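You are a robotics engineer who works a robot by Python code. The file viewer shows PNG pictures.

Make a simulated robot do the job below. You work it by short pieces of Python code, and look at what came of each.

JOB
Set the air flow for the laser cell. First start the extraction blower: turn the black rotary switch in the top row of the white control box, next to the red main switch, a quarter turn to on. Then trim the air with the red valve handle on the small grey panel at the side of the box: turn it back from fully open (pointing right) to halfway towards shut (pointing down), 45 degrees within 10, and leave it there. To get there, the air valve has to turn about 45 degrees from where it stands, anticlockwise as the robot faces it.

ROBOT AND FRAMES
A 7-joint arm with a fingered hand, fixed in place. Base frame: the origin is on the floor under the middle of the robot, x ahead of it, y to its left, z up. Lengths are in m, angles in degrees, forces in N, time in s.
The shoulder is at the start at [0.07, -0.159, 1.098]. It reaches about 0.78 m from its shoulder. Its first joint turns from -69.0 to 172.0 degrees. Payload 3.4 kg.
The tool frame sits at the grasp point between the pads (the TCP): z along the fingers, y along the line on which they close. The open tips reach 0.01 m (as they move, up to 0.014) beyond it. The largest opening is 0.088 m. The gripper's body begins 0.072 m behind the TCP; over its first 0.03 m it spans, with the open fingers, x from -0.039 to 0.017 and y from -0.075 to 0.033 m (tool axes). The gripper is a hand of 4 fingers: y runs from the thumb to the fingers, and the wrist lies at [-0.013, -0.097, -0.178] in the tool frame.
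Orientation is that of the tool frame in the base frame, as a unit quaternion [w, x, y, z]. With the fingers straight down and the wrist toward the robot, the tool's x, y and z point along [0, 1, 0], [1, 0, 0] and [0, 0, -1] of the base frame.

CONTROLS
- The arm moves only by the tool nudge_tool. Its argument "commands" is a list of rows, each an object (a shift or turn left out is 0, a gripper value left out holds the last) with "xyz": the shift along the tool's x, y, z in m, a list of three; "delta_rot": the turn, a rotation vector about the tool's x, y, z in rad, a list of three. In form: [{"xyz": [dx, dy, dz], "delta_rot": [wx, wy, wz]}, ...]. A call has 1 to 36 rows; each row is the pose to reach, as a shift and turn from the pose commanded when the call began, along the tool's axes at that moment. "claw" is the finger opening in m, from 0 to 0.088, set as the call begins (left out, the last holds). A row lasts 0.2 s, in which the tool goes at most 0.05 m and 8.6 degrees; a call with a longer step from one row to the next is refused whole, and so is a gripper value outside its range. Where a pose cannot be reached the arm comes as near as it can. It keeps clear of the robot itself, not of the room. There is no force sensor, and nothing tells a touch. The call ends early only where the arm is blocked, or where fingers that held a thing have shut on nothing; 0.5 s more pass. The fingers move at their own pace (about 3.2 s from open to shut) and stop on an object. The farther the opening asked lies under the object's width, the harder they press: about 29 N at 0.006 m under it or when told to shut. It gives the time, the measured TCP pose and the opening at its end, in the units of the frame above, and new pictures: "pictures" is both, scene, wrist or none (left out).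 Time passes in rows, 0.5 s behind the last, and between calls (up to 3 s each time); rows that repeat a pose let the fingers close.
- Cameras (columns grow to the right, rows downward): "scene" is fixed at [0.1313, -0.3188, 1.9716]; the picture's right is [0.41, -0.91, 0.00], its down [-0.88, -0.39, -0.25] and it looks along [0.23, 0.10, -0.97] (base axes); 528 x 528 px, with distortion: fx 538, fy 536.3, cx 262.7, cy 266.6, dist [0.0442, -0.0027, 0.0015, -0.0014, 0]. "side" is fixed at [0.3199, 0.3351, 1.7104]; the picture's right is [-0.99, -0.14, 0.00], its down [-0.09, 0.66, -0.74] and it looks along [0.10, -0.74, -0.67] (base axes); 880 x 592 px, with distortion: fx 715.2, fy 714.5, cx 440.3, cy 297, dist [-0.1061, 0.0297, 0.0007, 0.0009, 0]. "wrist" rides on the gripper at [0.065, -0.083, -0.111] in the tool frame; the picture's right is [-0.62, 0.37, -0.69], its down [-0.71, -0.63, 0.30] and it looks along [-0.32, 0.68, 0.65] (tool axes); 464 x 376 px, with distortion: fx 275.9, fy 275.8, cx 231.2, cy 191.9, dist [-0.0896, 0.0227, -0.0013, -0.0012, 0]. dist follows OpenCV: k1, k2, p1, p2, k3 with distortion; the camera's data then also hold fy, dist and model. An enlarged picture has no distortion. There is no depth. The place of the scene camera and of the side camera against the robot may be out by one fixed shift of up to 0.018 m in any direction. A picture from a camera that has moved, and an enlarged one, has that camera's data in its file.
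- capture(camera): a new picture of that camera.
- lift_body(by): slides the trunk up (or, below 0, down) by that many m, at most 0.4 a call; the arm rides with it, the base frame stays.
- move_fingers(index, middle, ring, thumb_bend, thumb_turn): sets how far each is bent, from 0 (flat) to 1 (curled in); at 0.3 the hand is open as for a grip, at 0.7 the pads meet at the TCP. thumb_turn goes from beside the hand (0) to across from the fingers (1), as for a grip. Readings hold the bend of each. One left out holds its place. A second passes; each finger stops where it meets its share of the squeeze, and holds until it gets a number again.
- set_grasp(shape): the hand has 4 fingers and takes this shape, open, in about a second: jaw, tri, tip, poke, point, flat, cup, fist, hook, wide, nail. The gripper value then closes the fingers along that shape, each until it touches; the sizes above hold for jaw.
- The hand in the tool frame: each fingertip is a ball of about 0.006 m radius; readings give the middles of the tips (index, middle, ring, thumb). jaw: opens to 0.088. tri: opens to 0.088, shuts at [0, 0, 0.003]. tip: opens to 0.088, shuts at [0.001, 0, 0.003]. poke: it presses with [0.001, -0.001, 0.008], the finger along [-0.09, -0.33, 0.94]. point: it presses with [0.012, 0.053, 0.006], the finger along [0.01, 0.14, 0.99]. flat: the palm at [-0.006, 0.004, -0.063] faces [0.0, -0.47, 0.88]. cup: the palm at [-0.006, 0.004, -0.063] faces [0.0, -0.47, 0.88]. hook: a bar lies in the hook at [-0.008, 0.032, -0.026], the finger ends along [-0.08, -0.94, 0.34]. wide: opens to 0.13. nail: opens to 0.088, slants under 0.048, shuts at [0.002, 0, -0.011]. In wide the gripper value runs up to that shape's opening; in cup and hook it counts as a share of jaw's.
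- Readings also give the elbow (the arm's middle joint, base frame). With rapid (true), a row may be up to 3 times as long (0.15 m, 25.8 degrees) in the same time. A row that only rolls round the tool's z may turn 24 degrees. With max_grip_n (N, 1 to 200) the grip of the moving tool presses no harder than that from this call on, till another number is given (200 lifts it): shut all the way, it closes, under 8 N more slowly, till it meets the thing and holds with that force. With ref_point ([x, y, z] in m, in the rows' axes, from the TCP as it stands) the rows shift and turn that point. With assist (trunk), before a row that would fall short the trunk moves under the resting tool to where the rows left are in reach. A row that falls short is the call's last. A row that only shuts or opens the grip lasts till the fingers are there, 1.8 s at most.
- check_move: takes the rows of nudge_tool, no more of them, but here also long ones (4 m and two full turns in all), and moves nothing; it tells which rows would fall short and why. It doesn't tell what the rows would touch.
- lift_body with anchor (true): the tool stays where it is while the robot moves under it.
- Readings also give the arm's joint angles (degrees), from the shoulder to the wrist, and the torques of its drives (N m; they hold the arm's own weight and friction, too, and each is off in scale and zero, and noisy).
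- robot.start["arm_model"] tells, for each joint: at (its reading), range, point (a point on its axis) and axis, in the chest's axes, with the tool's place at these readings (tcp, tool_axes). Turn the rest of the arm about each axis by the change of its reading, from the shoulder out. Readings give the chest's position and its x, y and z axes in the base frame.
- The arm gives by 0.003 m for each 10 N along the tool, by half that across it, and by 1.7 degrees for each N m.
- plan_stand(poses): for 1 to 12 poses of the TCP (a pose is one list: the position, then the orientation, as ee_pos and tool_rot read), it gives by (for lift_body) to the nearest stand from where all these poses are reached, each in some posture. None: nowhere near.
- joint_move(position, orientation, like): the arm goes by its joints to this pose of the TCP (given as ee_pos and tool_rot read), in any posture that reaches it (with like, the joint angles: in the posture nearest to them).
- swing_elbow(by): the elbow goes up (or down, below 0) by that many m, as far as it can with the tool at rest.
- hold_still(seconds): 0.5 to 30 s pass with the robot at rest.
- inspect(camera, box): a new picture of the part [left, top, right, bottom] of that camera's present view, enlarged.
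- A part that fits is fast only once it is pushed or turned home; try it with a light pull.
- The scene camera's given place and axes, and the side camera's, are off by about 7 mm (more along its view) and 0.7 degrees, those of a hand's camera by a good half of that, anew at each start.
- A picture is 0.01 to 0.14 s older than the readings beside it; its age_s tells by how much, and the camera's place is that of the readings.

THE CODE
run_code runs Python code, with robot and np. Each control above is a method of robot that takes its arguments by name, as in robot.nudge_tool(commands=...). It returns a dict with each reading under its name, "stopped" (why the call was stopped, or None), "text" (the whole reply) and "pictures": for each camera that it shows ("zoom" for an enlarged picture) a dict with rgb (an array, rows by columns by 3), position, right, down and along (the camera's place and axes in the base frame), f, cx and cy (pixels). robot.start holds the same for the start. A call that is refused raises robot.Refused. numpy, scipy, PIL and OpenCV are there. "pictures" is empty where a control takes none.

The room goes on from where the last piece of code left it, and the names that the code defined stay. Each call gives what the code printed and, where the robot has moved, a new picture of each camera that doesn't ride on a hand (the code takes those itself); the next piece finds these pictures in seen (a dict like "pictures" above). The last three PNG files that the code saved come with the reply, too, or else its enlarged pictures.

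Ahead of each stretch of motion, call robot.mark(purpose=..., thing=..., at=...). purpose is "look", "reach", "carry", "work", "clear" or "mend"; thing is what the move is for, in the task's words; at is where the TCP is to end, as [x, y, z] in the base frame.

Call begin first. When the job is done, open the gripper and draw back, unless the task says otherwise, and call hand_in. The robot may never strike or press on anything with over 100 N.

Request:
begin()

```text
The code runs in /workdir/runs/start0.
t: 0.0
ee_pos: [0.3751, -0.2504, 1.2586]
tool_rot: [-0.001, 0.707, 0.708, 0.001]
finger_gap: 0.0875
shape: jaw
bend: [0.3, 0.3, 0.3, 0.3, 0.97]
fingertips: [[0.0047, 0.0492, 0.0018], [-0.009, 0.0503, 0.0026], [-0.0233, 0.0497, 0.0004], [0.0002, -0.0505, 0.0008]]
joint angles: [169.6, 63.7, 63.5, 100.4, -70.3, -99.0, 33.9]
joint torques: [4.48, -6.31, 3.94, -2.0, -0.23, 0.35, -0.03]
elbow: [0.1099, -0.3951, 1.2433]
trunk travel left (down, up): [-0.721, 0.119]
chest position: [0.0002, -0.0022, 1.0989]
chest axes: [[1.0, 0.0, 0.0], [0.0, 1.0, 0.0016], [0.0, -0.0016, 1.0]]
at 0 s; pictures: scene, side
```

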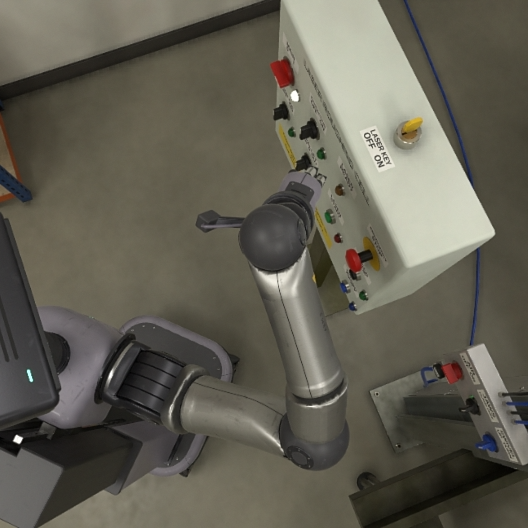

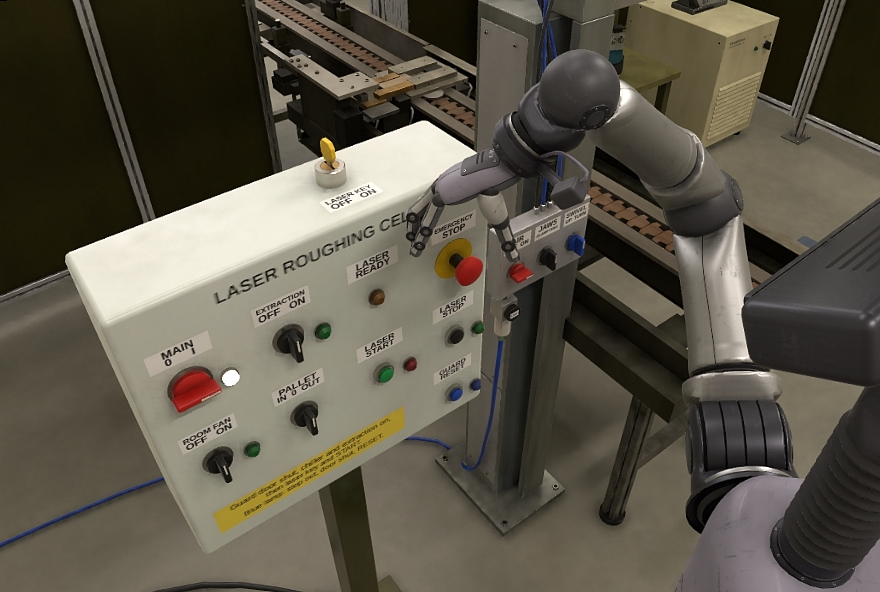

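```python
import cv2, json
from PIL import Image
print(robot.start.keys())
print(robot.start['arm_model'])
for k,v in robot.start['pictures'].items():
    print(k,{a:b for a,b in v.items() if a!='rgb'})
Z={}
def insp(name,cam,box):
    r=robot.inspect(camera=cam,box=box)
    p=r['pictures']['zoom']; Z[name]=p
    Image.fromarray(p['rgb']).save(name+'.png')
    print(name,p['rgb'].shape,{a:b for a,b in p.items() if a!='rgb'})
insp('side_sw','side',[240,280,350,390])
insp('scene_sw','scene',[265,85,355,175])
insp('side_valve','side',[480,195,600,315])
```

```text
dict_keys(['stopped', 'text', 't', 'ee_pos', 'tool_rot', 'finger_gap', 'shape', 'bend', 'fingertips', 'joint angles', 'joint torques', 'elbow', 'trunk travel left (down, up)', 'chest position', 'chest axes', 'pictures', 'arm_model'])
{'at': [169.58, 63.74, 63.45, 100.39, -70.32, -99.01, 33.87], 'range': [[-66.0, 170.0], [-23.0, 147.0], [-147.0, 147.0], [2.0, 144.0], [-164.0, 164.0], [-115.0, 115.0], [-172.0, 172.0]], 'point': [[0.07, -0.0904, 0.0004], [0.07, -0.1571, 0.0005], [0.0767, -0.2323, 0.0372], [0.1091, -0.3964, 0.1428], [0.1667, -0.3679, 0.2165], [0.2782, -0.2582, 0.3392], [0.3113, -0.2583, 0.2953]], 'axis': [[0.0, -1.0, 0.0016], [0.9835, -0.0003, -0.1808], [0.08, -0.8961, 0.4365], [-0.8074, 0.1986, 0.5556], [0.5606, 0.5519, 0.6174], [0.4452, -0.8295, 0.3373], [0.6018, -0.0018, -0.7986]], 'slides': [False, False, False, False, False, False, False], 'tcp': [0.375, -0.246, 0.1613], 'tool_axes': [[-0.0001, 1.0, -0.0023], [1.0, 0.0001, 0.0], [0.0, -0.0023, -1.0]]}
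scene {'position': array([ 0.1313, -0.3188,  1.9716]), 'right': array([ 0.4069, -0.9135,  0.    ]), 'down': array([-0.8848, -0.3941, -0.2487]), 'along': array([ 0.2272,  0.1012, -0.9686]), 'f': 538.0, 'cx': 262.7, 'cy': 266.6, 'fy': 536.3, 'dist': array([ 0.0442, -0.0027,  0.0015, -0.0014,  0.    ]), 'model': 'radial', 'age_s': 0.086}
wrist {'position': array([ 0.2926, -0.1851,  1.3693]), 'right': array([ 0.3672, -0.6208,  0.6927]), 'down': array([-0.6303, -0.7137, -0.3056]), 'along': array([ 0.684 , -0.3243, -0.6533]), 'f': 275.9, 'cx': 231.2, 'cy': 191.9, 'fy': 275.8, 'dist': array([-0.0896,  0.0227, -0.0013, -0.0012,  0.    ]), 'model': 'radial', 'age_s': 0.043}
side {'position': array([0.3199, 0.3351, 1.7104]), 'right': array([-0.9903, -0.1386,  0.    ]), 'down': array([-0.0928,  0.663 , -0.7429]), 'along': array([ 0.103 , -0.7357, -0.6694]), 'f': 715.2, 'cx': 440.3, 'cy': 297.0, 'fy': 714.5, 'dist': array([-0.1061,  0.0297,  0.0007,  0.0009,  0.    ]), 'model': 'radial', 'age_s': 0.078}
side_sw (587, 880, 3) {'position': array([0.3199, 0.3351, 1.7104]), 'right': array([-0.9903, -0.1386,  0.    ]), 'down': array([-0.0928,  0.663 , -0.7429]), 'along': array([ 0.103 , -0.7357, -0.6694]), 'f': 3773.8, 'cx': 1212.6, 'cy': 90.7, 'age_s': 0.078}
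scene_sw (528, 528, 3) {'position': array([ 0.1313, -0.3188,  1.9716]), 'right': array([ 0.4069, -0.9135,  0.    ]), 'down': array([-0.8848, -0.3941, -0.2487]), 'along': array([ 0.2272,  0.1012, -0.9686]), 'f': 3160.4, 'cx': -13.5, 'cy': 1066.7, 'age_s': 0.086}
side_valve (587, 880, 3) {'position': array([0.3199, 0.3351, 1.7104]), 'right': array([-0.9903, -0.1386,  0.    ]), 'down': array([-0.0928,  0.663 , -0.7429]), 'along': array([ 0.103 , -0.7357, -0.6694]), 'f': 3469.3, 'cx': -46.5, 'cy': 499.0, 'age_s': 0.078}
at 0 s; pictures: side_sw.png, scene_sw.png, side_valve.png
```

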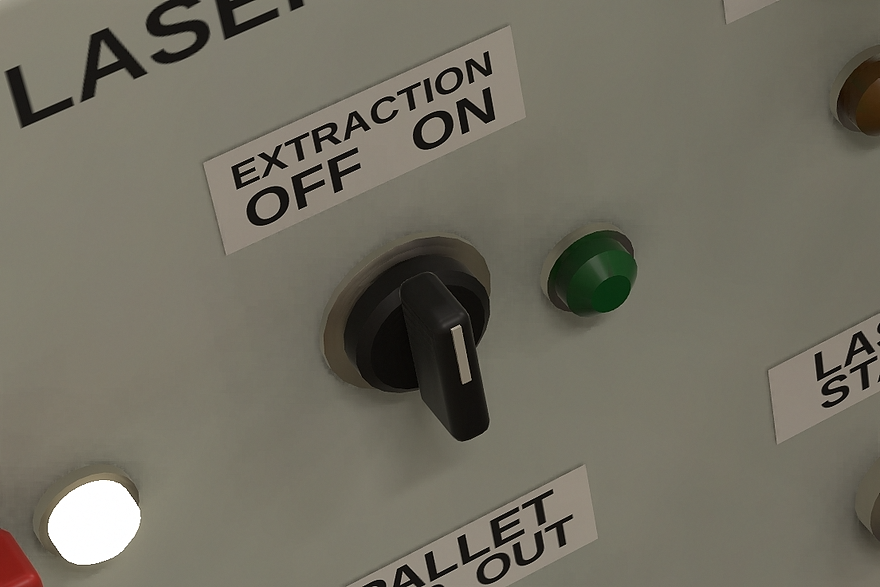

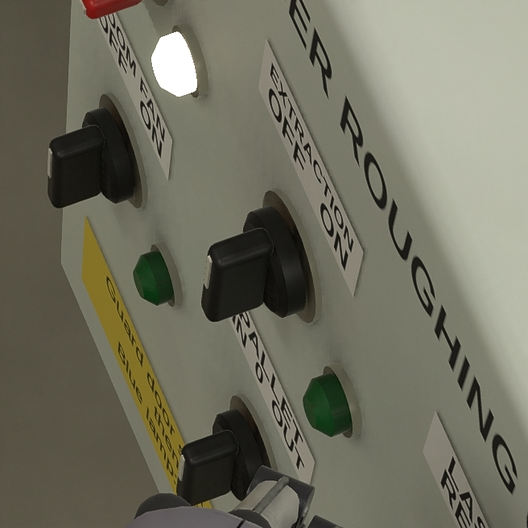

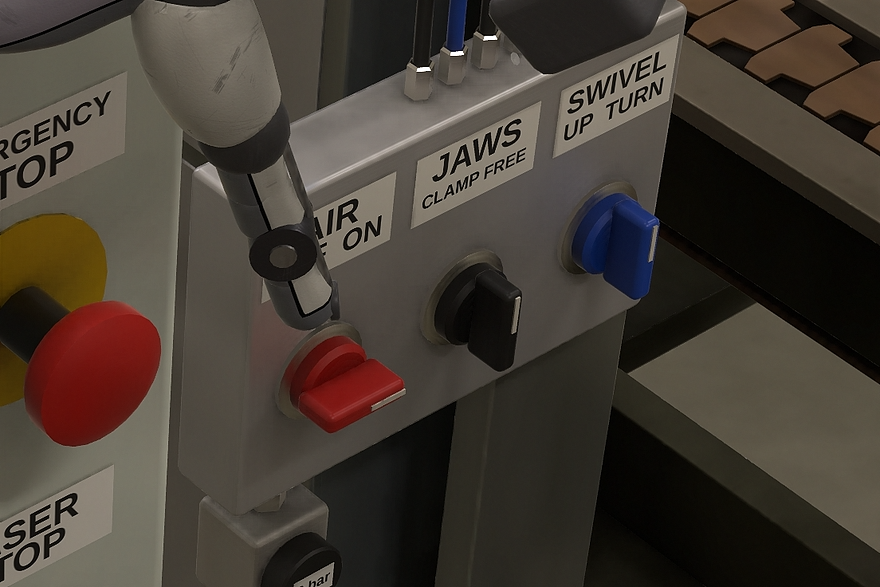

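```python
insp('scene_valve','scene',[410,335,528,470])
insp('side_box','side',[50,110,530,570])
insp('scene_box','scene',[250,20,510,330])
Image.fromarray(robot.start['pictures']['wrist']['rgb']).save('w0.png')
```

```text
scene_valve (528, 528, 3) {'position': array([ 0.1313, -0.3188,  1.9716]), 'right': array([ 0.4069, -0.9135,  0.    ]), 'down': array([-0.8848, -0.3941, -0.2487]), 'along': array([ 0.2272,  0.1012, -0.9686]), 'f': 2117.2, 'cx': -522.9, 'cy': -266.7, 'age_s': 0.086}
side_box (587, 880, 3) {'position': array([0.3199, 0.3351, 1.7104]), 'right': array([-0.9903, -0.1386,  0.    ]), 'down': array([-0.0928,  0.663 , -0.7429]), 'along': array([ 0.103 , -0.7357, -0.6694]), 'f': 872.6, 'cx': 576.4, 'cy': 237.8, 'age_s': 0.078}
scene_box (528, 528, 3) {'position': array([ 0.1313, -0.3188,  1.9716]), 'right': array([ 0.4069, -0.9135,  0.    ]), 'down': array([-0.8848, -0.3941, -0.2487]), 'along': array([ 0.2272,  0.1012, -0.9686]), 'f': 918.9, 'cx': 71.8, 'cy': 419.4, 'age_s': 0.086}
at 0 s; pictures: side_box.png, scene_box.png, w0.png
```

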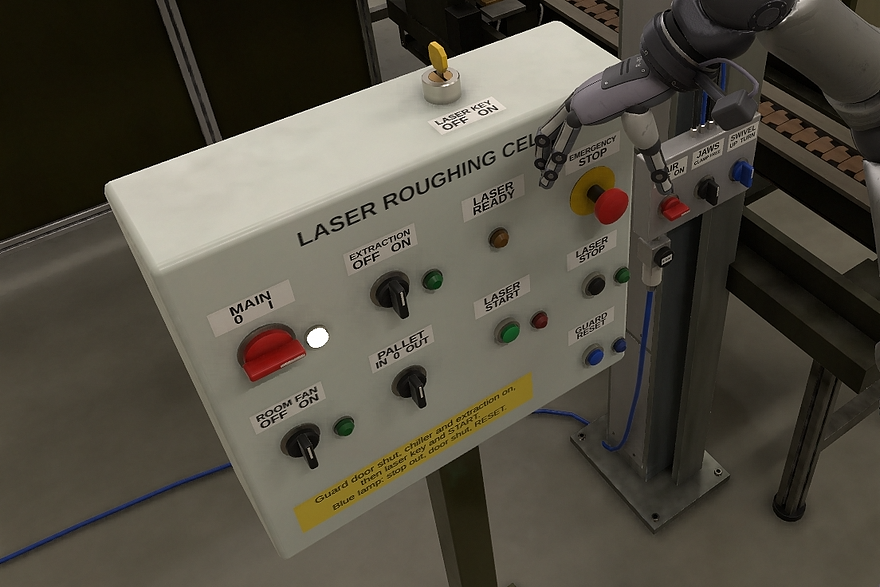

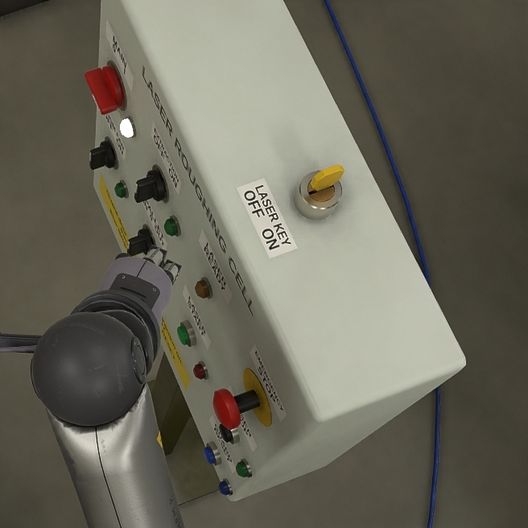

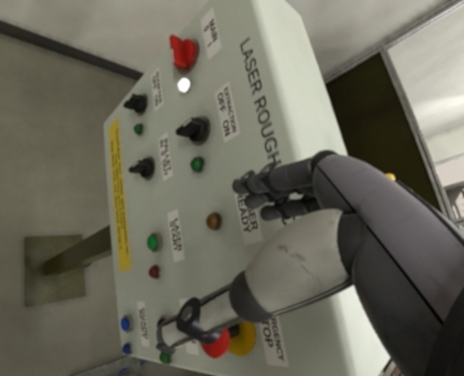

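View /workdir/runs/start0/scene_valve.png

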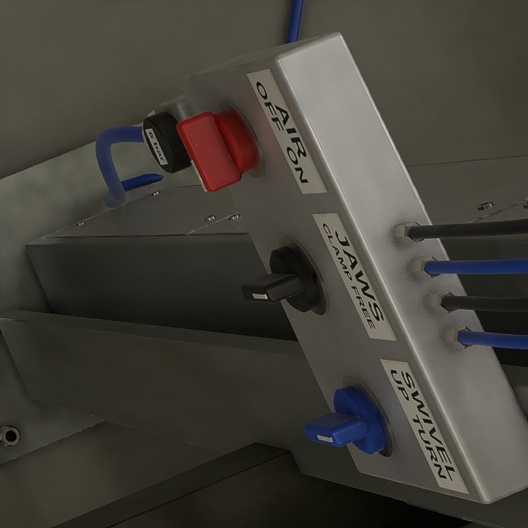

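```python
insp('wrist_sw','wrist',[160,70,260,180])
insp('scene_valve2','scene',[425,340,513,428])
insp('side_hand','side',[390,170,540,280])
```

```text
wrist_sw (380, 464, 3) {'position': array([ 0.2926, -0.1851,  1.3693]), 'right': array([ 0.3672, -0.6208,  0.6927]), 'down': array([-0.6303, -0.7137, -0.3056]), 'along': array([ 0.684 , -0.3243, -0.6533]), 'f': 932.0, 'cx': 304.9, 'cy': 420.5, 'age_s': 0.043}
scene_valve2 (528, 528, 3) {'position': array([ 0.1313, -0.3188,  1.9716]), 'right': array([ 0.4069, -0.9135,  0.    ]), 'down': array([-0.8848, -0.3941, -0.2487]), 'along': array([ 0.2272,  0.1012, -0.9686]), 'f': 3239.7, 'cx': -968.6, 'cy': -438.4, 'age_s': 0.086}
side_hand (587, 880, 3) {'position': array([0.3199, 0.3351, 1.7104]), 'right': array([-0.9903, -0.1386,  0.    ]), 'down': array([-0.0928,  0.663 , -0.7429]), 'along': array([ 0.103 , -0.7357, -0.6694]), 'f': 3785.4, 'cx': 308.3, 'cy': 676.7, 'age_s': 0.078}
at 0 s; pictures: wrist_sw.png, scene_valve2.png, side_hand.png
```

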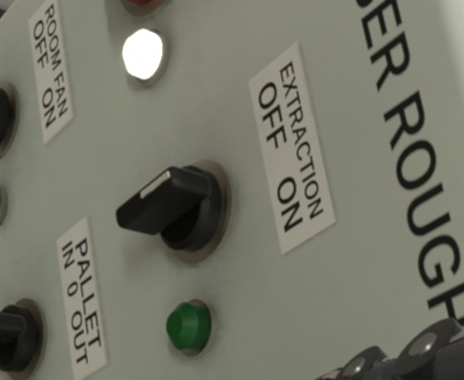

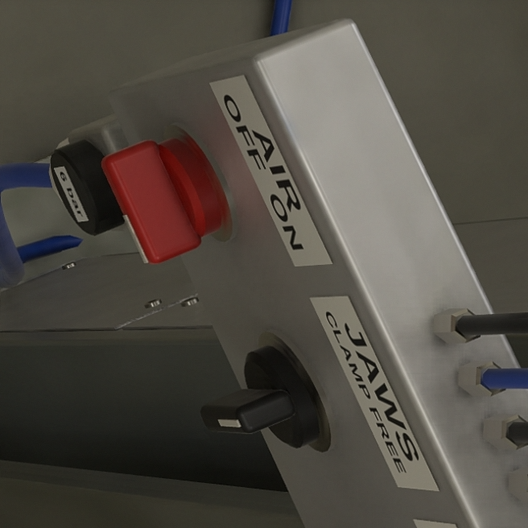

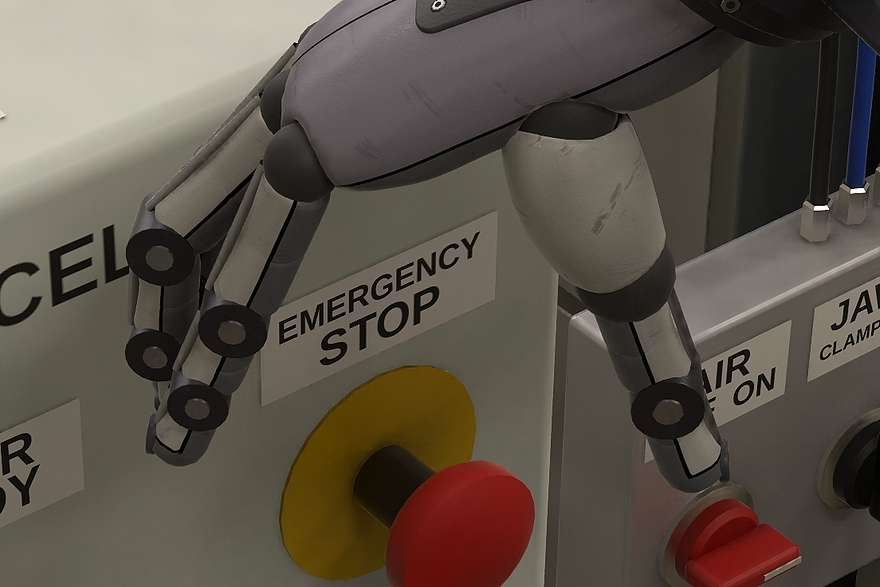

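```python
from scipy.spatial.transform import Rotation as Rot
from scipy.optimize import least_squares
np.set_printoptions(precision=4,suppress=True,linewidth=150)
def ray(p,uv):
    u,v=uv
    if 'dist' in p:
        K=np.array([[p['f'],0,p['cx']],[0,p['fy'],p['cy']],[0,0,1]])
        x,y=cv2.undistortPoints(np.array([[[u,v]]],float),K,np.array(p['dist']))[0,0]
    else:
        x=(u-p['cx'])/p['f']; y=(v-p['cy'])/p['f']
    d=p['right']*x+p['down']*y+p['along']
    return np.array(p['position']),d/np.linalg.norm(d)
def proj(p,X):
    d=np.atleast_2d(X)-p['position']
    c=np.stack([d@p['right'],d@p['down'],d@p['along']],1)
    if 'dist' in p:
        K=np.array([[p['f'],0,p['cx']],[0,p['fy'],p['cy']],[0,0,1]])
        return cv2.projectPoints(c,np.zeros(3),np.zeros(3),K,np.array(p['dist']))[0][:,0].squeeze()
    return (c[:,:2]/c[:,2:]*p['f']+[p['cx'],p['cy']]).squeeze()
def tri(obs):
    A=np.zeros((3,3));b=np.zeros(3);rs=[]
    for n,uv in obs:
        o,d=ray(Z[n],uv);M=np.eye(3)-np.outer(d,d);A+=M;b+=M@o;rs.append((o,M))
    X=np.linalg.solve(A,b)
    return X,np.array([np.linalg.norm(M@(X-o)) for o,M in rs])
Z['w0']=robot.start['pictures']['wrist']
F={
'exTL':[('side_sw',(203,162)),('scene_sw',(267,38)),('wrist_sw',(298,42))],
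'exTR':[('side_sw',(510,25)),('scene_sw',(365,252)),('wrist_sw',(336,222))],
'exBR':[('side_sw',(526,117)),('scene_sw',(355,297)),('wrist_sw',(283,254))],
'exBL':[('side_sw',(227,255)),('scene_sw',(259,87)),('wrist_sw',(249,81))],
'mark':[('side_sw',(461,354)),('scene_sw',(207,272)),('wrist_sw',(155,184))],
'green':[('side_sw',(610,293)),('scene_sw',(309,405)),('wrist_sw',(175,327))],
'airTR':[('side_valve',(396,172)),('scene_valve2',(332,264))],
'airBR':[('side_valve',(390,240)),('scene_valve2',(296,267))],
'jawTL':[('side_valve',(418,161)),('scene_valve2',(348,296))],
'jawBL':[('side_valve',(411,229)),('scene_valve2',(310,297))],
'jawTR':[('side_valve',(541,101)),('scene_valve2',(439,491))],
'jawBR':[('side_valve',(532,169)),('scene_valve2',(398,487))],
'swTL':[('side_valve',(561,91)),('scene_valve',(406,361))],
'swBL':[('side_valve',(553,158)),('scene_valve',(380,359))],
'swTR':[('side_valve',(679,34)),('scene_valve',(468,493))],
'swBR':[('side_valve',(668,101)),('scene_valve',(439,487))],
'vmark':[('side_valve',(388,400)),('scene_valve2',(135,238))],
'jmark':[('side_valve',(516,314)),('scene_valve2',(229,423))],
'smark':[('side_valve',(653,243)),('scene_valve',(325,438))],
}
P={}
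for k,o in F.items():
    X,e=tri(o);P[k]=X;print(k,X,e, tri(o[:2])[0] if len(o)>2 else '')
def Rq(q): return Rot.from_quat([q[1],q[2],q[3],q[0]]).as_matrix()
def qR(R):
    q=Rot.from_matrix(R).as_quat(); return [q[3],q[0],q[1],q[2]]
s=robot.start
tips=np.array(s['fingertips'])@Rq(s['tool_rot']).T+s['ee_pos']
print(proj(Z['side_hand'],tips)); print(proj(Z['w0'],tips))
```

```text
exTL [ 0.6069 -0.1916  1.1907] [0.0076 0.0084 0.0035] [ 0.6058 -0.1888  1.193 ]
exTR [ 0.5566 -0.2418  1.1908] [0.0075 0.0091 0.0046] [ 0.5561 -0.2381  1.1931]
exBR [ 0.5567 -0.2416  1.1646] [0.0078 0.0095 0.0045] [ 0.5562 -0.2381  1.1672]
exBL [ 0.6069 -0.1913  1.1646] [0.0079 0.0091 0.0035] [ 0.6058 -0.1884  1.1673]
mark [ 0.5621 -0.1963  1.1356] [0.0076 0.0096 0.004 ] [ 0.5612 -0.1931  1.1394]
green [ 0.5432 -0.2389  1.115 ] [0.0079 0.0119 0.0063] [ 0.5428 -0.2341  1.1201]
airTR [ 0.3121 -0.6533  0.9885] [0.0103 0.0103] 
airBR [ 0.3121 -0.6536  0.9585] [0.0108 0.0108] 
jawTL [ 0.3049 -0.6603  0.9889] [0.0105 0.0105] 
jawBL [ 0.3051 -0.6601  0.9593] [0.0109 0.0109] 
jawTR [ 0.2629 -0.7018  0.9891] [0.0105 0.0105] 
jawBR [ 0.263  -0.7019  0.959 ] [0.0108 0.0108] 
swTL [ 0.256  -0.7078  0.9899] [0.0105 0.0105] 
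swBL [ 0.2558 -0.7085  0.9599] [0.0109 0.0109] 
swTR [ 0.2139 -0.7495  0.99  ] [0.0107 0.0107] 
swBR [ 0.2138 -0.7501  0.9597] [0.0107 0.0107] 
vmark [ 0.3078 -0.6184  0.9143] [0.0112 0.0112] 
jmark [ 0.2646 -0.661   0.9241] [0.0111 0.0111] 
smark [ 0.2156 -0.7096  0.9243] [0.0114 0.0114] 
[[191.4537 381.9873]
 [197.0972 343.1251]
 [211.1277 292.2094]
 [702.6546 407.0196]]
[[243.2629 183.7212]
 [255.041  197.573 ]
 [269.2272 211.6962]
 [173.11   331.7037]]
at 0 s; pictures: none, as the robot has not moved
```

```python
insp('wrist_fing','wrist',[215,150,315,232])
insp('wrist_thumb','wrist',[140,285,240,367])
insp('scene_hand','scene',[265,145,353,233])
for n in ['wrist_fing','wrist_thumb','scene_hand']:
    im=Z[n]['rgb'].copy(); im=cv2.resize(im,None,fx=2,fy=2,interpolation=cv2.INTER_CUBIC)
    uv=proj(Z[n],tips);print(n,uv)
    for t,(u,v) in zip(tips,uv):
        r=0.006*Z[n]['f']/((t-Z[n]['position'])@Z[n]['along'])
        cv2.circle(im,(int(2*u),int(2*v)),int(2*r),(255,0,0),1)
    Image.fromarray(im).save(n+'_o.png')
```

```text
wrist_fing (380, 464, 3) {'position': array([ 0.2926, -0.1851,  1.3693]), 'right': array([ 0.3672, -0.6208,  0.6927]), 'down': array([-0.6303, -0.7137, -0.3056]), 'along': array([ 0.684 , -0.3243, -0.6533]), 'f': 1264.4, 'cx': 74.9, 'cy': 193.9, 'age_s': 0.043}
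wrist_thumb (380, 464, 3) {'position': array([ 0.2926, -0.1851,  1.3693]), 'right': array([ 0.3672, -0.6208,  0.6927]), 'down': array([-0.6303, -0.7137, -0.3056]), 'along': array([ 0.684 , -0.3243, -0.6533]), 'f': 1176.0, 'cx': 415.0, 'cy': -401.6, 'age_s': 0.043}
scene_hand (528, 528, 3) {'position': array([ 0.1313, -0.3188,  1.9716]), 'right': array([ 0.4069, -0.9135,  0.    ]), 'down': array([-0.8848, -0.3941, -0.2487]), 'along': array([ 0.2272,  0.1012, -0.9686]), 'f': 3224.7, 'cx': -13.5, 'cy': 729.9, 'age_s': 0.086}
wrist_fing [[ 130.2018  156.3988]
 [ 184.277   219.9462]
 [ 249.6774  284.9393]
 [-198.2281  853.2027]]
wrist_thumb [[ 466.4354 -436.4793]
 [ 516.7299 -377.3748]
 [ 577.5579 -316.9256]
 [ 160.9676  211.6078]]
scene_hand [[206.8927 265.7044]
 [261.5726 284.9426]
 [317.1843 306.5486]
 [ 56.2332 640.7597]]
at 0 s; pictures: wrist_fing_o.png, wrist_thumb_o.png, scene_hand_o.png
```

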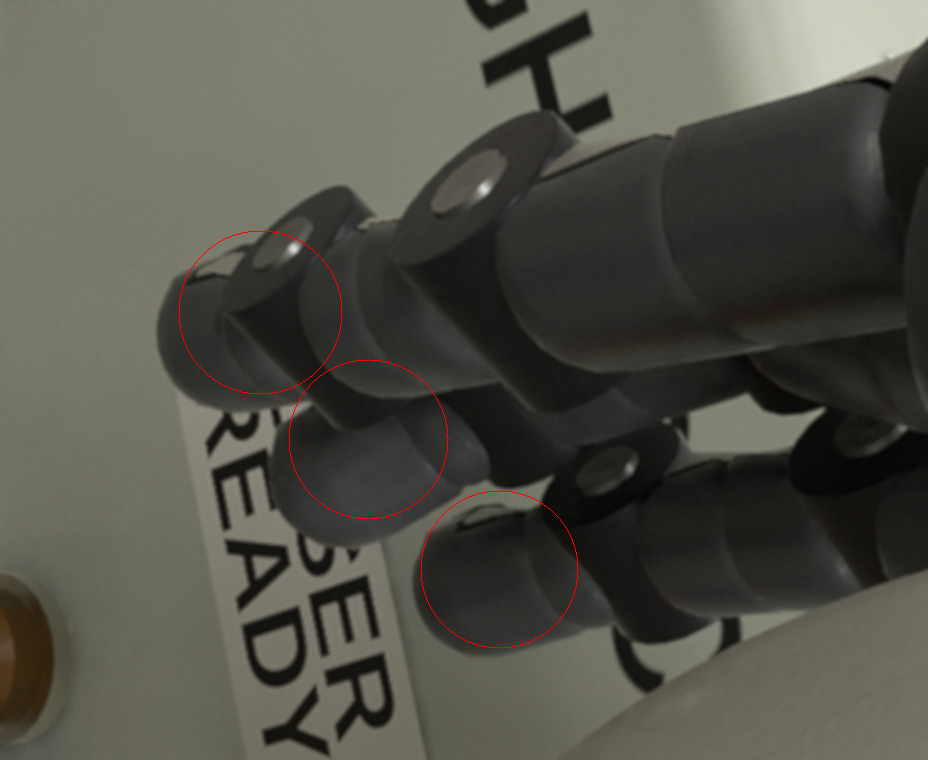

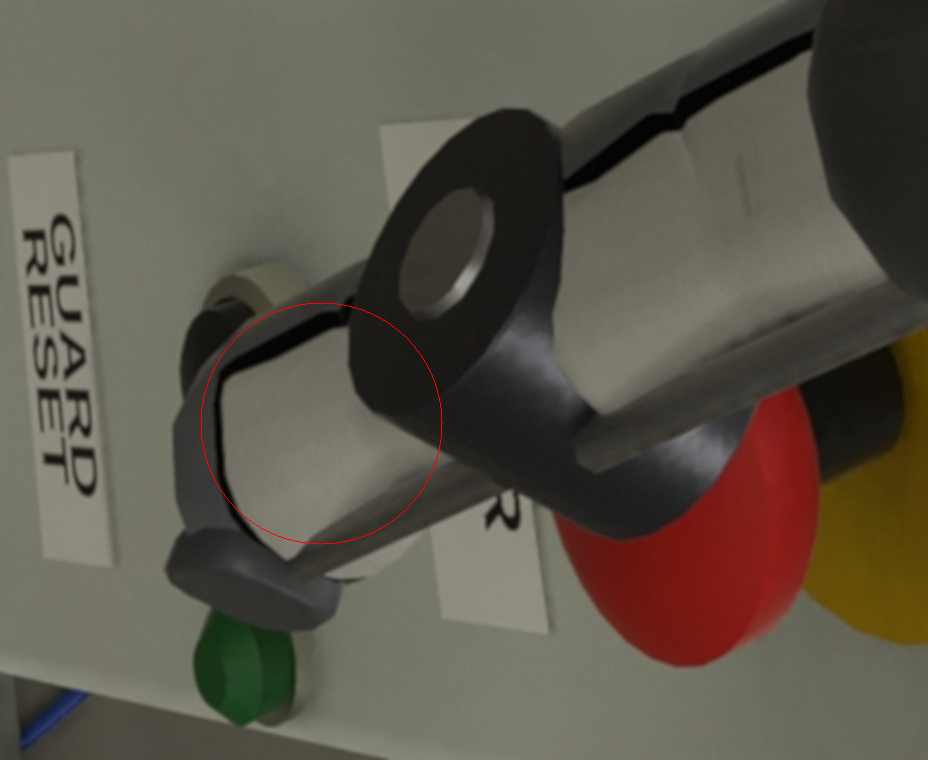

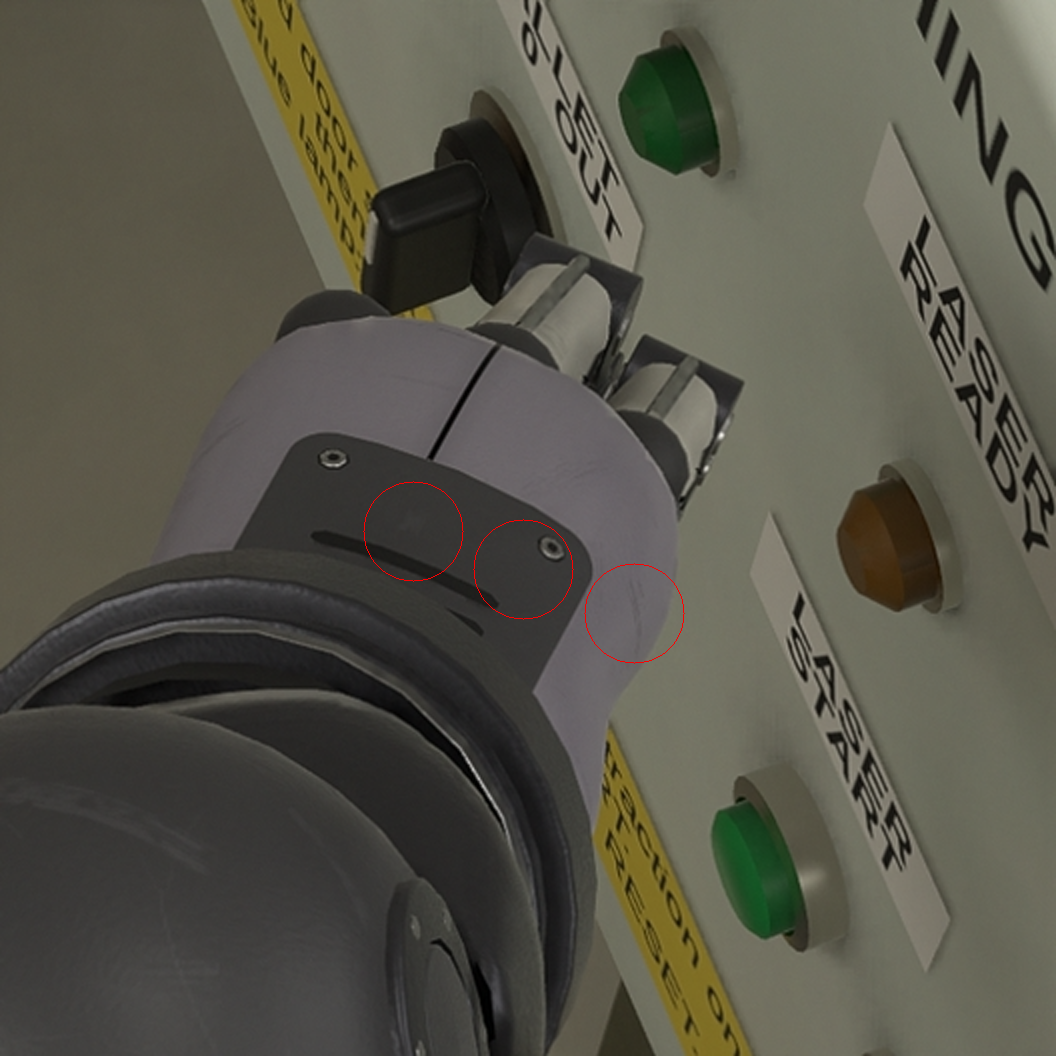

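```python
insp('wrist_a','wrist',[90,0,250,131])
insp('side_a','side',[120,320,330,545])
insp('scene_a','scene',[258,35,358,135])
```

```text
wrist_a (380, 464, 3) {'position': array([ 0.2926, -0.1851,  1.3693]), 'right': array([ 0.3672, -0.6208,  0.6927]), 'down': array([-0.6303, -0.7137, -0.3056]), 'along': array([ 0.684 , -0.3243, -0.6533]), 'f': 739.4, 'cx': 405.4, 'cy': 544.0, 'age_s': 0.043}
side_a (587, 880, 3) {'position': array([0.3199, 0.3351, 1.7104]), 'right': array([-0.9903, -0.1386,  0.    ]), 'down': array([-0.0928,  0.663 , -0.7429]), 'along': array([ 0.103 , -0.7357, -0.6694]), 'f': 1797.0, 'cx': 995.5, 'cy': -58.1, 'age_s': 0.078}
scene_a (528, 528, 3) {'position': array([ 0.1313, -0.3188,  1.9716]), 'right': array([ 0.4069, -0.9135,  0.    ]), 'down': array([-0.8848, -0.3941, -0.2487]), 'along': array([ 0.2272,  0.1012, -0.9686]), 'f': 2848.3, 'cx': 24.5, 'cy': 1223.8, 'age_s': 0.086}
at 0 s; pictures: wrist_a.png, side_a.png, scene_a.png
```

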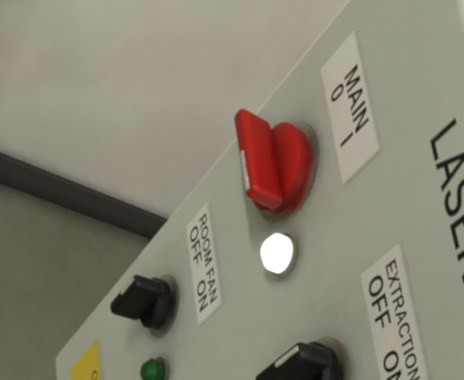

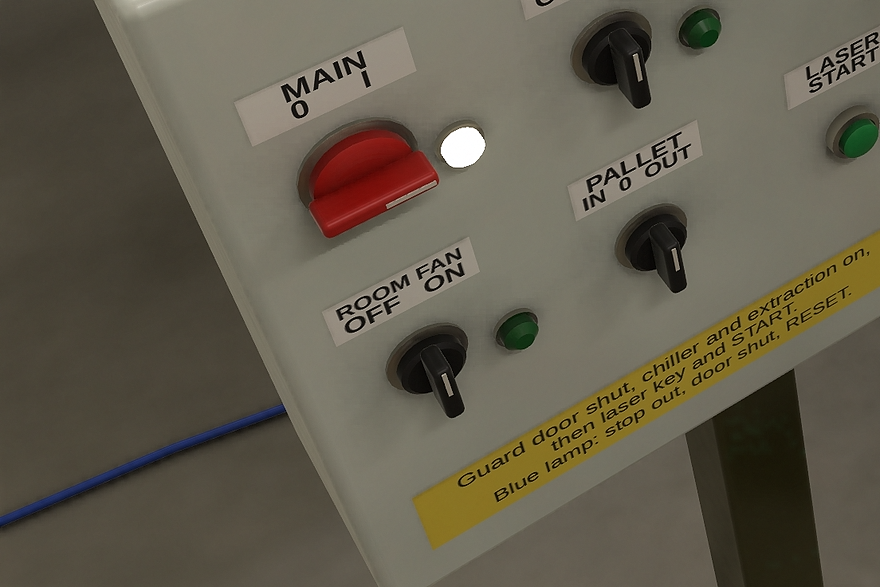

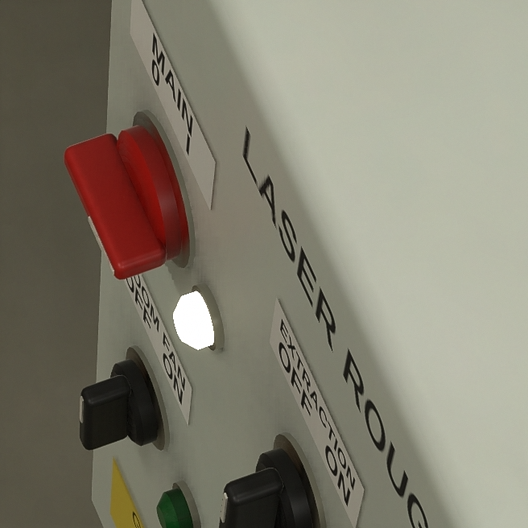

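```python
insp('wrist_b','wrist',[95,190,275,360])
insp('side_b','side',[335,240,500,440])
insp('scene_b','scene',[305,165,415,315])
```

```text
wrist_b (380, 464, 3) {'position': array([ 0.2926, -0.1851,  1.3693]), 'right': array([ 0.3672, -0.6208,  0.6927]), 'down': array([-0.6303, -0.7137, -0.3056]), 'along': array([ 0.684 , -0.3243, -0.6533]), 'f': 585.1, 'cx': 335.5, 'cy': 3.9, 'age_s': 0.043}
side_b (587, 880, 3) {'position': array([0.3199, 0.3351, 1.7104]), 'right': array([-0.9903, -0.1386,  0.    ]), 'down': array([-0.0928,  0.663 , -0.7429]), 'along': array([ 0.103 , -0.7357, -0.6694]), 'f': 2084.3, 'cx': 507.1, 'cy': 166.7, 'age_s': 0.078}
scene_b (528, 528, 3) {'position': array([ 0.1313, -0.3188,  1.9716]), 'right': array([ 0.4069, -0.9135,  0.    ]), 'down': array([-0.8848, -0.3941, -0.2487]), 'along': array([ 0.2272,  0.1012, -0.9686]), 'f': 1889.0, 'cx': -77.0, 'cy': 357.5, 'age_s': 0.086}
at 0 s; pictures: wrist_b.png, side_b.png, scene_b.png
```

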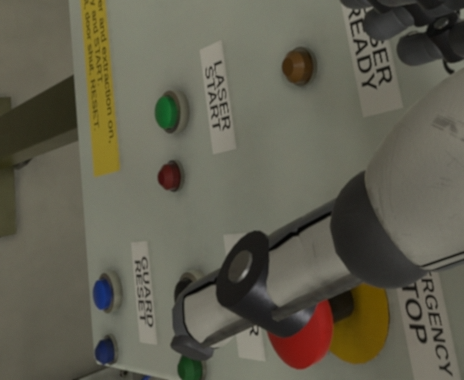

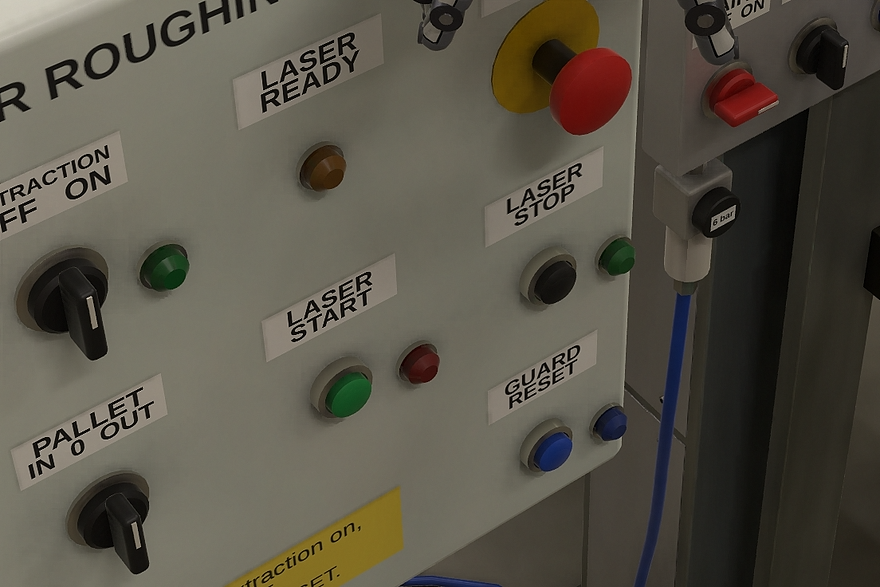

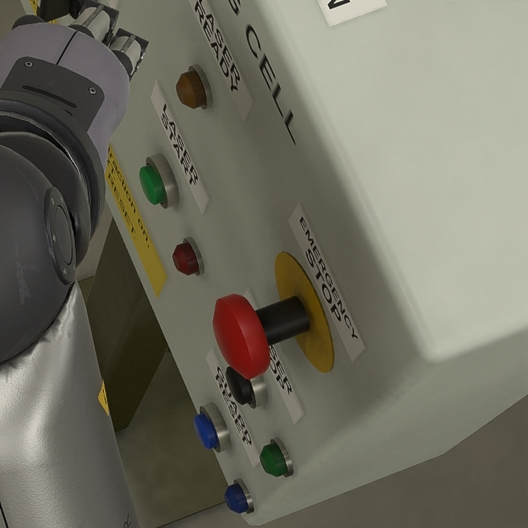

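```python
F.update({
'mainTL':[('side_a',(234,102)),('wrist_a',(354,30))],
'mainTR':[('side_a',(403,26)),('wrist_a',(380,148)),('scene_a',(216,163))],
'mainBR':[('side_a',(416,70)),('wrist_a',(344,184)),('scene_a',(212,210))],
'mainBL':[('side_a',(252,146)),('wrist_a',(321,69)),('scene_a',(131,33))],
'rfTL':[('side_a',(321,311)),('wrist_a',(208,203))],
'rfTR':[('side_a',(470,236)),('wrist_a',(221,303)),('scene_a',(192,390))],
'rfBR':[('side_a',(480,272)),('wrist_a',(199,325)),('scene_a',(189,425))],
'rfBL':[('side_a',(335,347)),('wrist_a',(186,228))],
'yTL':[('side_a',(413,498)),('wrist_a',(97,339)),('scene_a',(114,457))],
'yTR':[('side_b',(400,486)),('wrist_b',(119,172)),('scene_b',(165,268))],
'yBR':[('side_b',(403,548)),('wrist_b',(95,176)),('scene_b',(159,296))],
'lsTL':[('side_b',(262,321)),('wrist_b',(220,41)),('scene_hand',(385,256))],
'lsTR':[('side_b',(395,253)),('wrist_b',(236,149)),('scene_hand',(475,459))],
'lsBR':[('side_b',(397,293)),('wrist_b',(213,153)),('scene_hand',(463.5,485.5))],
'lsBL':[('side_b',(267,362)),('wrist_b',(199,49)),('scene_hand',(375,286))],
'lrTL':[('side_b',(233,79)),('scene_hand',(445.5,61))],
'lrBL':[('side_b',(239,130)),('scene_hand',(432,102))],
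'lrTR':[('side_b',(381,14)),('wrist_b',(402,108))],
'lrBR':[('side_b',(384,63)),('wrist_b',(364,116))],
'grTL':[('side_b',(487,390)),('wrist_thumb',(37,75))],
'grBL':[('side_b',(488,425)),('wrist_thumb',(4,78))],
'grTR':[('side_b',(597,330)),('wrist_thumb',(57,283.5))],
'grBR':[('side_b',(596,364)),('wrist_thumb',(22,278.5))],
'stTR':[('side_b',(604,146)),('wrist_thumb',(275,317)),('scene_b',(304,414))],
'stBR':[('side_b',(602,187)),('wrist_thumb',(221,309)),('scene_b',(295,424))],
'esTL':[('side_hand',(260,318)),('scene_b',(299,203))],
'esTR':[('side_hand',(497,210)),('scene_b',(366,347))],
'esBR':[('side_hand',(495,298)),('scene_b',(353,361))],
'esBL':[('side_hand',(262,406)),('scene_b',(289,221))],
})
# known points (fingertips)
KN=[(tips[0],'wrist_fing',(120,166),0.0012),(tips[1],'wrist_fing',(176,233),0.0012),(tips[2],'wrist_fing',(246,289),0.0012),(tips[3],'wrist_thumb',(150,227),0.0015),
    (tips[0],'side_hand',(183,437),0.0015),(tips[3],'side_hand',(694,461),0.0015)]
def camof(n): return 'wrist' if n.startswith('w') else ('side' if n.startswith('side') else 'scene')
def corr(p,c,x):
    i={'scene':0,'side':6,'wrist':12}[c]
    R=np.stack([p['right'],p['down'],p['along']],1)
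    q=dict(p)
    q['position']=p['position']+R@x[i:i+3]+(x[18:21] if c!='wrist' else 0)
    R2=R@Rot.from_rotvec(x[i+3:i+6]).as_matrix()
    q['right'],q['down'],q['along']=R2.T
    return q
box_pl=[k for k in F if k[-2:] in('TL','TR','BL','BR') and not k.startswith(('air','jaw','sw'))]
val_pl=[k for k in F if k[-2:] in('TL','TR','BL','BR') and k.startswith(('air','jaw','sw'))]
def BA():
    keys=list(F)
    x0=np.concatenate([np.zeros(21),[np.radians(135),-0.565,np.radians(135),-0.68]]+[tri(F[k])[0] for k in keys])
    def res(x):
        C={n:corr(Z[n],camof(n),x) for n in Z}
        r=[]
        for i,sp,sr in((0,.005,.5),(6,.005,.5),(12,.0025,.3)):
            r+=list(x[i:i+3]/np.array([sp,sp,sp*1.5]))+list(x[i+3:i+6]/np.radians(sr))
        r+=list(x[18:21]/0.008)
        X=dict(zip(keys,x[25:].reshape(-1,3)))
        for k in keys:
            for n,uv in F[k]: r+=list((proj(C[n],X[k])-uv)/1.2)
        for Xk,n,uv,sg in KN:
            d=(Xk-C[n]['position'])@C[n]['along']
            r+=list((proj(C[n],Xk)-uv)*d/C[n]['f']/sg)
        for pl,a,d in((box_pl,x[21],x[22]),(val_pl,x[23],x[24])):
            for k in pl: r.append((X[k][0]*np.cos(a)+X[k][1]*np.sin(a)-d)/0.0005)
        for k in keys:
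            if k.endswith('L') and k[:-1]+'R' in X: r.append((X[k][2]-X[k[:-1]+'R'][2])/0.0005)
        return np.array(r)
    so=least_squares(res,x0,loss='soft_l1',x_scale=0.01)
    cov=np.linalg.inv(so.jac.T@so.jac); sd=np.sqrt(np.diag(cov))
    return so.x,dict(zip(keys,so.x[25:].reshape(-1,3))),dict(zip(keys,sd[25:].reshape(-1,3))),so
xc,P,SD,so=BA()
print('cost',so.cost,len(so.fun),np.abs(so.fun).max())
for i in (0,6,12): print(xc[i:i+3],np.degrees(xc[i+3:i+6]))
print(xc[18:21],np.degrees(xc[[21,23]]),xc[[22,24]])
for k in list(F)[:19]: print(k,P[k],SD[k])
```

```text
cost 28.254633983957312 327 6.151183533489094
[-0.0015  0.0002 -0.0047] [-0.6833 -0.1535 -0.0707]
[ 0.0009 -0.0014  0.0065] [ 0.3023 -0.382   0.0958]
[ 0.0006 -0.0013 -0.0004] [0.0006 0.1841 0.0398]
[-0.005  -0.0048  0.0034] [135.1939 134.9825] [-0.5601 -0.6858]
exTL [ 0.5964 -0.1946  1.1987] [0.0027 0.0013 0.0019]
exTR [ 0.5473 -0.244   1.1986] [0.0023 0.0012 0.0018]
exBR [ 0.5473 -0.2439  1.1729] [0.0023 0.0013 0.0021]
exBL [ 0.5963 -0.1944  1.1731] [0.0027 0.0013 0.0021]
mark [ 0.5521 -0.1994  1.1451] [0.0023 0.0012 0.0023]
green [ 0.5338 -0.2411  1.1247] [0.0022 0.0013 0.0025]
airTR [ 0.3054 -0.6642  0.9908] [0.002  0.0052 0.0045]
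airBR [ 0.3053 -0.6646  0.9609] [0.002  0.0052 0.0048]
jawTL [ 0.2983 -0.6714  0.9911] [0.002  0.0052 0.0045]
jawBL [ 0.2984 -0.6714  0.9613] [0.0021 0.0053 0.0049]
jawTR [ 0.2562 -0.7136  0.9911] [0.0023 0.0057 0.0046]
jawBR [ 0.2562 -0.7137  0.9612] [0.0023 0.0058 0.0049]
swTL [ 0.2495 -0.7201  0.9914] [0.0023 0.0058 0.0047]
swBL [ 0.249  -0.7207  0.9615] [0.0024 0.0059 0.005 ]
swTR [ 0.2072 -0.7624  0.9914] [0.0026 0.0064 0.0047]
swBR [ 0.207  -0.7628  0.9614] [0.0027 0.0064 0.005 ]
vmark [ 0.3008 -0.6294  0.9167] [0.002  0.0048 0.0052]
jmark [ 0.2576 -0.6727  0.926 ] [0.0022 0.0053 0.0052]
smark [ 0.2085 -0.7223  0.9257] [0.0026 0.006  0.0053]
at 0 s; pictures: none, as the robot has not moved
```

```python
def C(n): return corr(Z[n],camof(n),xc)
nrm=np.array([-1,1,0])/2**.5; rgt=np.array([-1,-1,0])/2**.5; up=np.array([0,0,1.])
B=np.stack([rgt,up,nrm])  # panel coords: right, up, out
for k in list(F)[:19]: print(k,B@P[k])
def onpl(p,uv,d):
    o,r=ray(p,uv); t=(d-o@nrm)/(r@nrm); return o+t*r
d1=np.mean([P[k]@nrm for k in('exTL','exTR','exBL','exBR')]); d2=np.mean([P[k]@nrm for k in val_pl[:4]])
def circ(n,pts,d):
    Q=np.array([B@onpl(C(n),uv,d) for uv in pts])[:,:2]
    so=least_squares(lambda x:np.linalg.norm(Q-x[:2],axis=1)-x[2],[*Q.mean(0),0.02]);return so.x,so.fun
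print(d1,d2)
print(circ('side_sw',[(324,345),(345,288),(390,249),(440,236),(480,252),(491,280),(345,382)],d1+0.002))
print(circ('side_valve',[(277,395),(290,355),(335,321),(358,335),(290,417)],d2+0.002))
def boxpts(c,ang,L,T,d0,d1_):
    a=np.array([np.sin(ang),np.cos(ang)]);b=np.array([np.cos(ang),-np.sin(ang)])
    return np.array([[*(np.array(c)+a*L/2*i+b*T/2*j),d] for d in(d0,d1_) for i,j in((1,1),(1,-1),(-1,-1),(-1,1))])@B
def overlay(p,pts,fn,k=2,crop=None):
    im=cv2.resize(p['rgb'],None,fx=k,fy=k,interpolation=cv2.INTER_CUBIC)
    im=(255*(im/255.)**0.6).astype(np.uint8)
    uv=((proj(p,pts)+0.5)*k-0.5).round().astype(int)
    for i,j in[(0,1),(1,2),(2,3),(3,0),(4,5),(5,6),(6,7),(7,4),(0,4),(1,5),(2,6),(3,7)]:
        cv2.line(im,tuple(map(int,uv[i])),tuple(map(int,uv[j])),(0,255,255),1)
    c=uv.mean(0).astype(int);h=crop or 230
    im=np.pad(im,((h,h),(h,h),(0,0)))[c[1]:c[1]+2*h,c[0]:c[0]+2*h]
    if fn: Image.fromarray(im).save(fn)
    return im
m=B@P['mark'];v=B@P['vmark']
b1=boxpts([m[0],m[1]-0.0085],0,0.034,0.010,d1+0.011,m[2])
b2=boxpts([v[0]-0.009,v[1]],np.pi/2,0.036,0.010,d2+0.011,v[2])
Image.fromarray(np.hstack([overlay(C(n),b1,None) for n in('side_sw','scene_sw','wrist_sw')])).save('o1.png')
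Image.fromarray(np.hstack([overlay(C(n),b2,None,3) for n in('side_valve','scene_valve2')])).save('o2.png')
```

```text
exTL [-0.2841  1.1987 -0.5593]
exTR [-0.2145  1.1986 -0.5596]
exBR [-0.2145  1.1729 -0.5595]
exBL [-0.2842  1.1731 -0.5591]
mark [-0.2494  1.1451 -0.5314]
green [-0.2069  1.1247 -0.5479]
airTR [ 0.2537  0.9908 -0.6856]
airBR [ 0.254   0.9609 -0.6858]
jawTL [ 0.2638  0.9911 -0.6857]
jawBL [ 0.2637  0.9613 -0.6858]
jawTR [ 0.3234  0.9911 -0.6858]
jawBR [ 0.3235  0.9612 -0.6858]
swTL [ 0.3328  0.9914 -0.6856]
swBL [ 0.3335  0.9615 -0.6857]
swTR [ 0.3926  0.9914 -0.6856]
swBR [ 0.393   0.9614 -0.6858]
vmark [ 0.2323  0.9167 -0.6578]
jmark [ 0.2936  0.926  -0.6578]
smark [ 0.3633  0.9257 -0.6582]
-0.5593670643948225 -0.6857325762404314
(array([-0.2495,  1.1365,  0.0199]), array([-0.    , -0.0002,  0.0001,  0.0001,  0.    , -0.0001,  0.0001]))
(array([0.2221, 0.9189, 0.0198]), array([-0.0004,  0.0001,  0.0003, -0.0003,  0.0003]))
at 0 s; pictures: o1.png, o2.png
```

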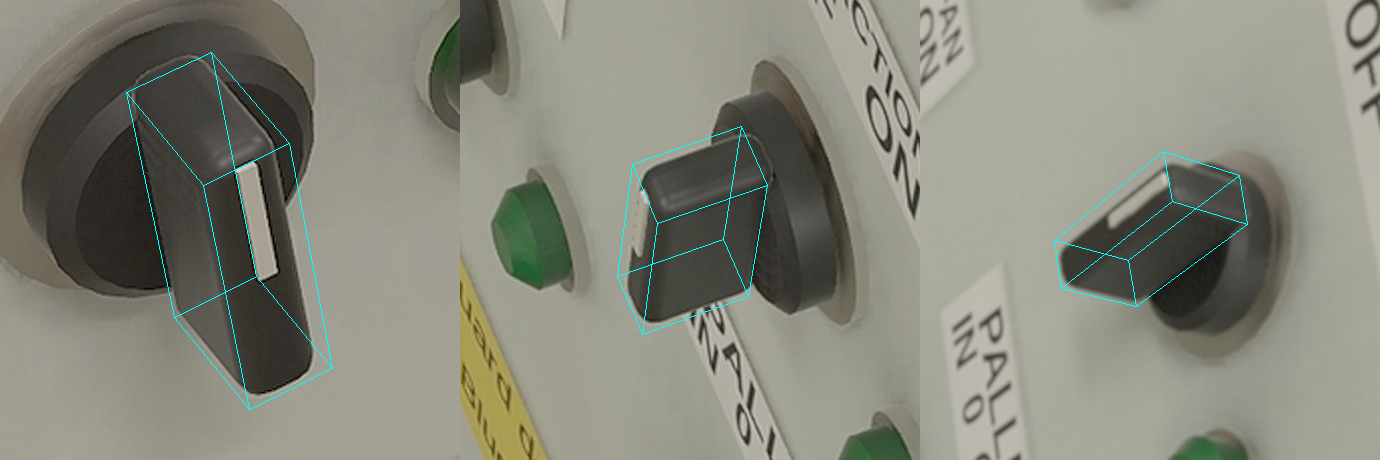

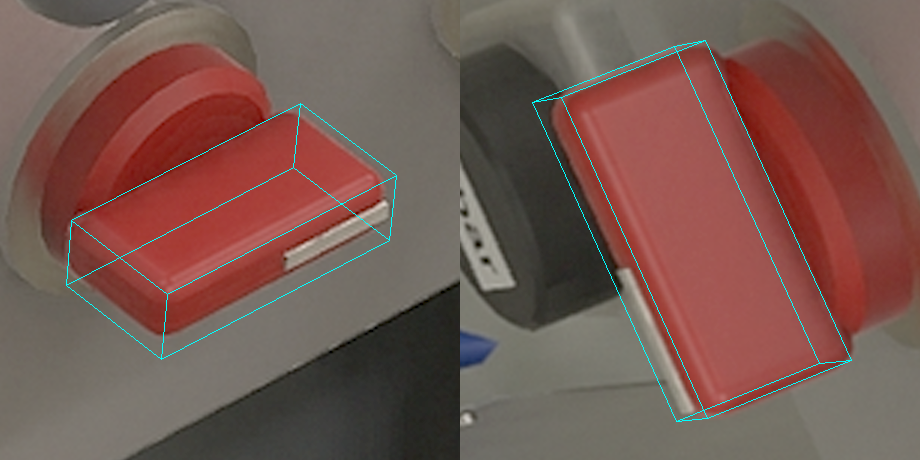

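```python
from scipy.spatial.transform import Slerp
def Rtool(deg):  # tool z into the panel; tool y at 'deg' clockwise from up
    a=np.radians(deg); y=np.sin(a)*rgt+np.cos(a)*up; z=-nrm
    return np.stack([np.cross(y,z),y,z],1)
cmd=[np.array(s['ee_pos']),Rq(s['tool_rot'])]
def rows(poses,base=None):
    p0,R0=base or cmd
    return [{'xyz':(R0.T@(p-p0)).tolist(),'delta_rot':Rot.from_matrix(R0.T@R).as_rotvec().tolist()} for p,R in poses]
def knobpose(c,h,deg,xo):
    R=Rtool(deg); return (c+nrm*h-R@np.array([xo,0,0]),R)
SW=np.array([-0.2494,1.1365,d1])@B
VA=np.array([0.2233,0.9172,d2])@B
print(SW,VA)
for a0 in(-90,90):
    ps=[knobpose(SW,0.065,a0,-0.008),knobpose(SW,0.025,a0,-0.008)]+[knobpose(SW,0.025,a0+t,-0.008) for t in(30,60,95)]+[knobpose(SW,0.11,a0+90,-0.008)]
    ps+=[(np.array([0.16,0.96,d1+0.08])@B,Rtool(a0+90)),knobpose(VA,0.07,a0+90,-0.002),knobpose(VA,0.025,a0+90,-0.002),knobpose(VA,0.025,a0+40,-0.002)]
    print(a0,np.degrees(np.linalg.norm(rows(ps)[0]['delta_rot'])))
    r=robot.check_move(commands=rows(ps));print(r)
```

```text
[ 0.5719 -0.2192  1.1365] [ 0.327  -0.6428  0.9172]
-90 98.53194525347945
{'stopped': None, 'text': 'would fall short: row 3, 4, 6, 7, 8, 9, 10 (row 3: joint 5 at its end (1 is at the shoulder); short by 0.004 m and 32.0 degrees; another posture of the arm reaches the last pose; with assist the robot looks for a place from which the rows are in reach)\nfingertips at the last pose, as now bent (base frame): [[0.34, -0.596, 0.945], [0.335, -0.602, 0.956], [0.326, -0.607, 0.967], [0.283, -0.651, 0.885]]', 'would fall short': 'row 3, 4, 6, 7, 8, 9, 10 (row 3: joint 5 at its end (1 is at the shoulder); short by 0.004 m and 32.0 degrees; another posture of the arm reaches the last pose; with assist the robot looks for a place from which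 the rows are in reach)', 'fingertips at the last pose, as now bent (base frame)': [[0.34, -0.596, 0.945], [0.335, -0.602, 0.956], [0.326, -0.607, 0.967], [0.283, -0.651, 0.885]], 'pictures': {}}
90 148.6097541117722
{'stopped': None, 'text': 'would fall short: row 1, 2, 3, 4, 7, 8, 9, 10 (row 1: joint 6, 7 at its end (1 is at the shoulder); short by 0.065 m and 47.0 degrees; another posture of the arm reaches the last pose; with assist the robot looks for a place from which the rows are in reach)\nfingertips at the last pose, as now bent (base frame): [[0.28, -0.655, 0.893], [0.287, -0.65, 0.881], [0.291, -0.642, 0.87], [0.336, -0.599, 0.952]]', 'would fall short': 'row 1, 2, 3, 4, 7, 8, 9, 10 (row 1: joint 6, 7 at its end (1 is at the shoulder); short by 0.065 m and 47.0 degrees; another posture of the arm reaches the last pose; with assist the robot looks for a place from which the rows are in reach)', 'fingertips at the last pose, as now bent (base frame)': [[0.28, -0.655, 0.893], [0.287, -0.65, 0.881], [0.291, -0.642, 0.87], [0.336, -0.599, 0.952]], 'pictures': {}}
at 0 s; pictures: scene, side
```

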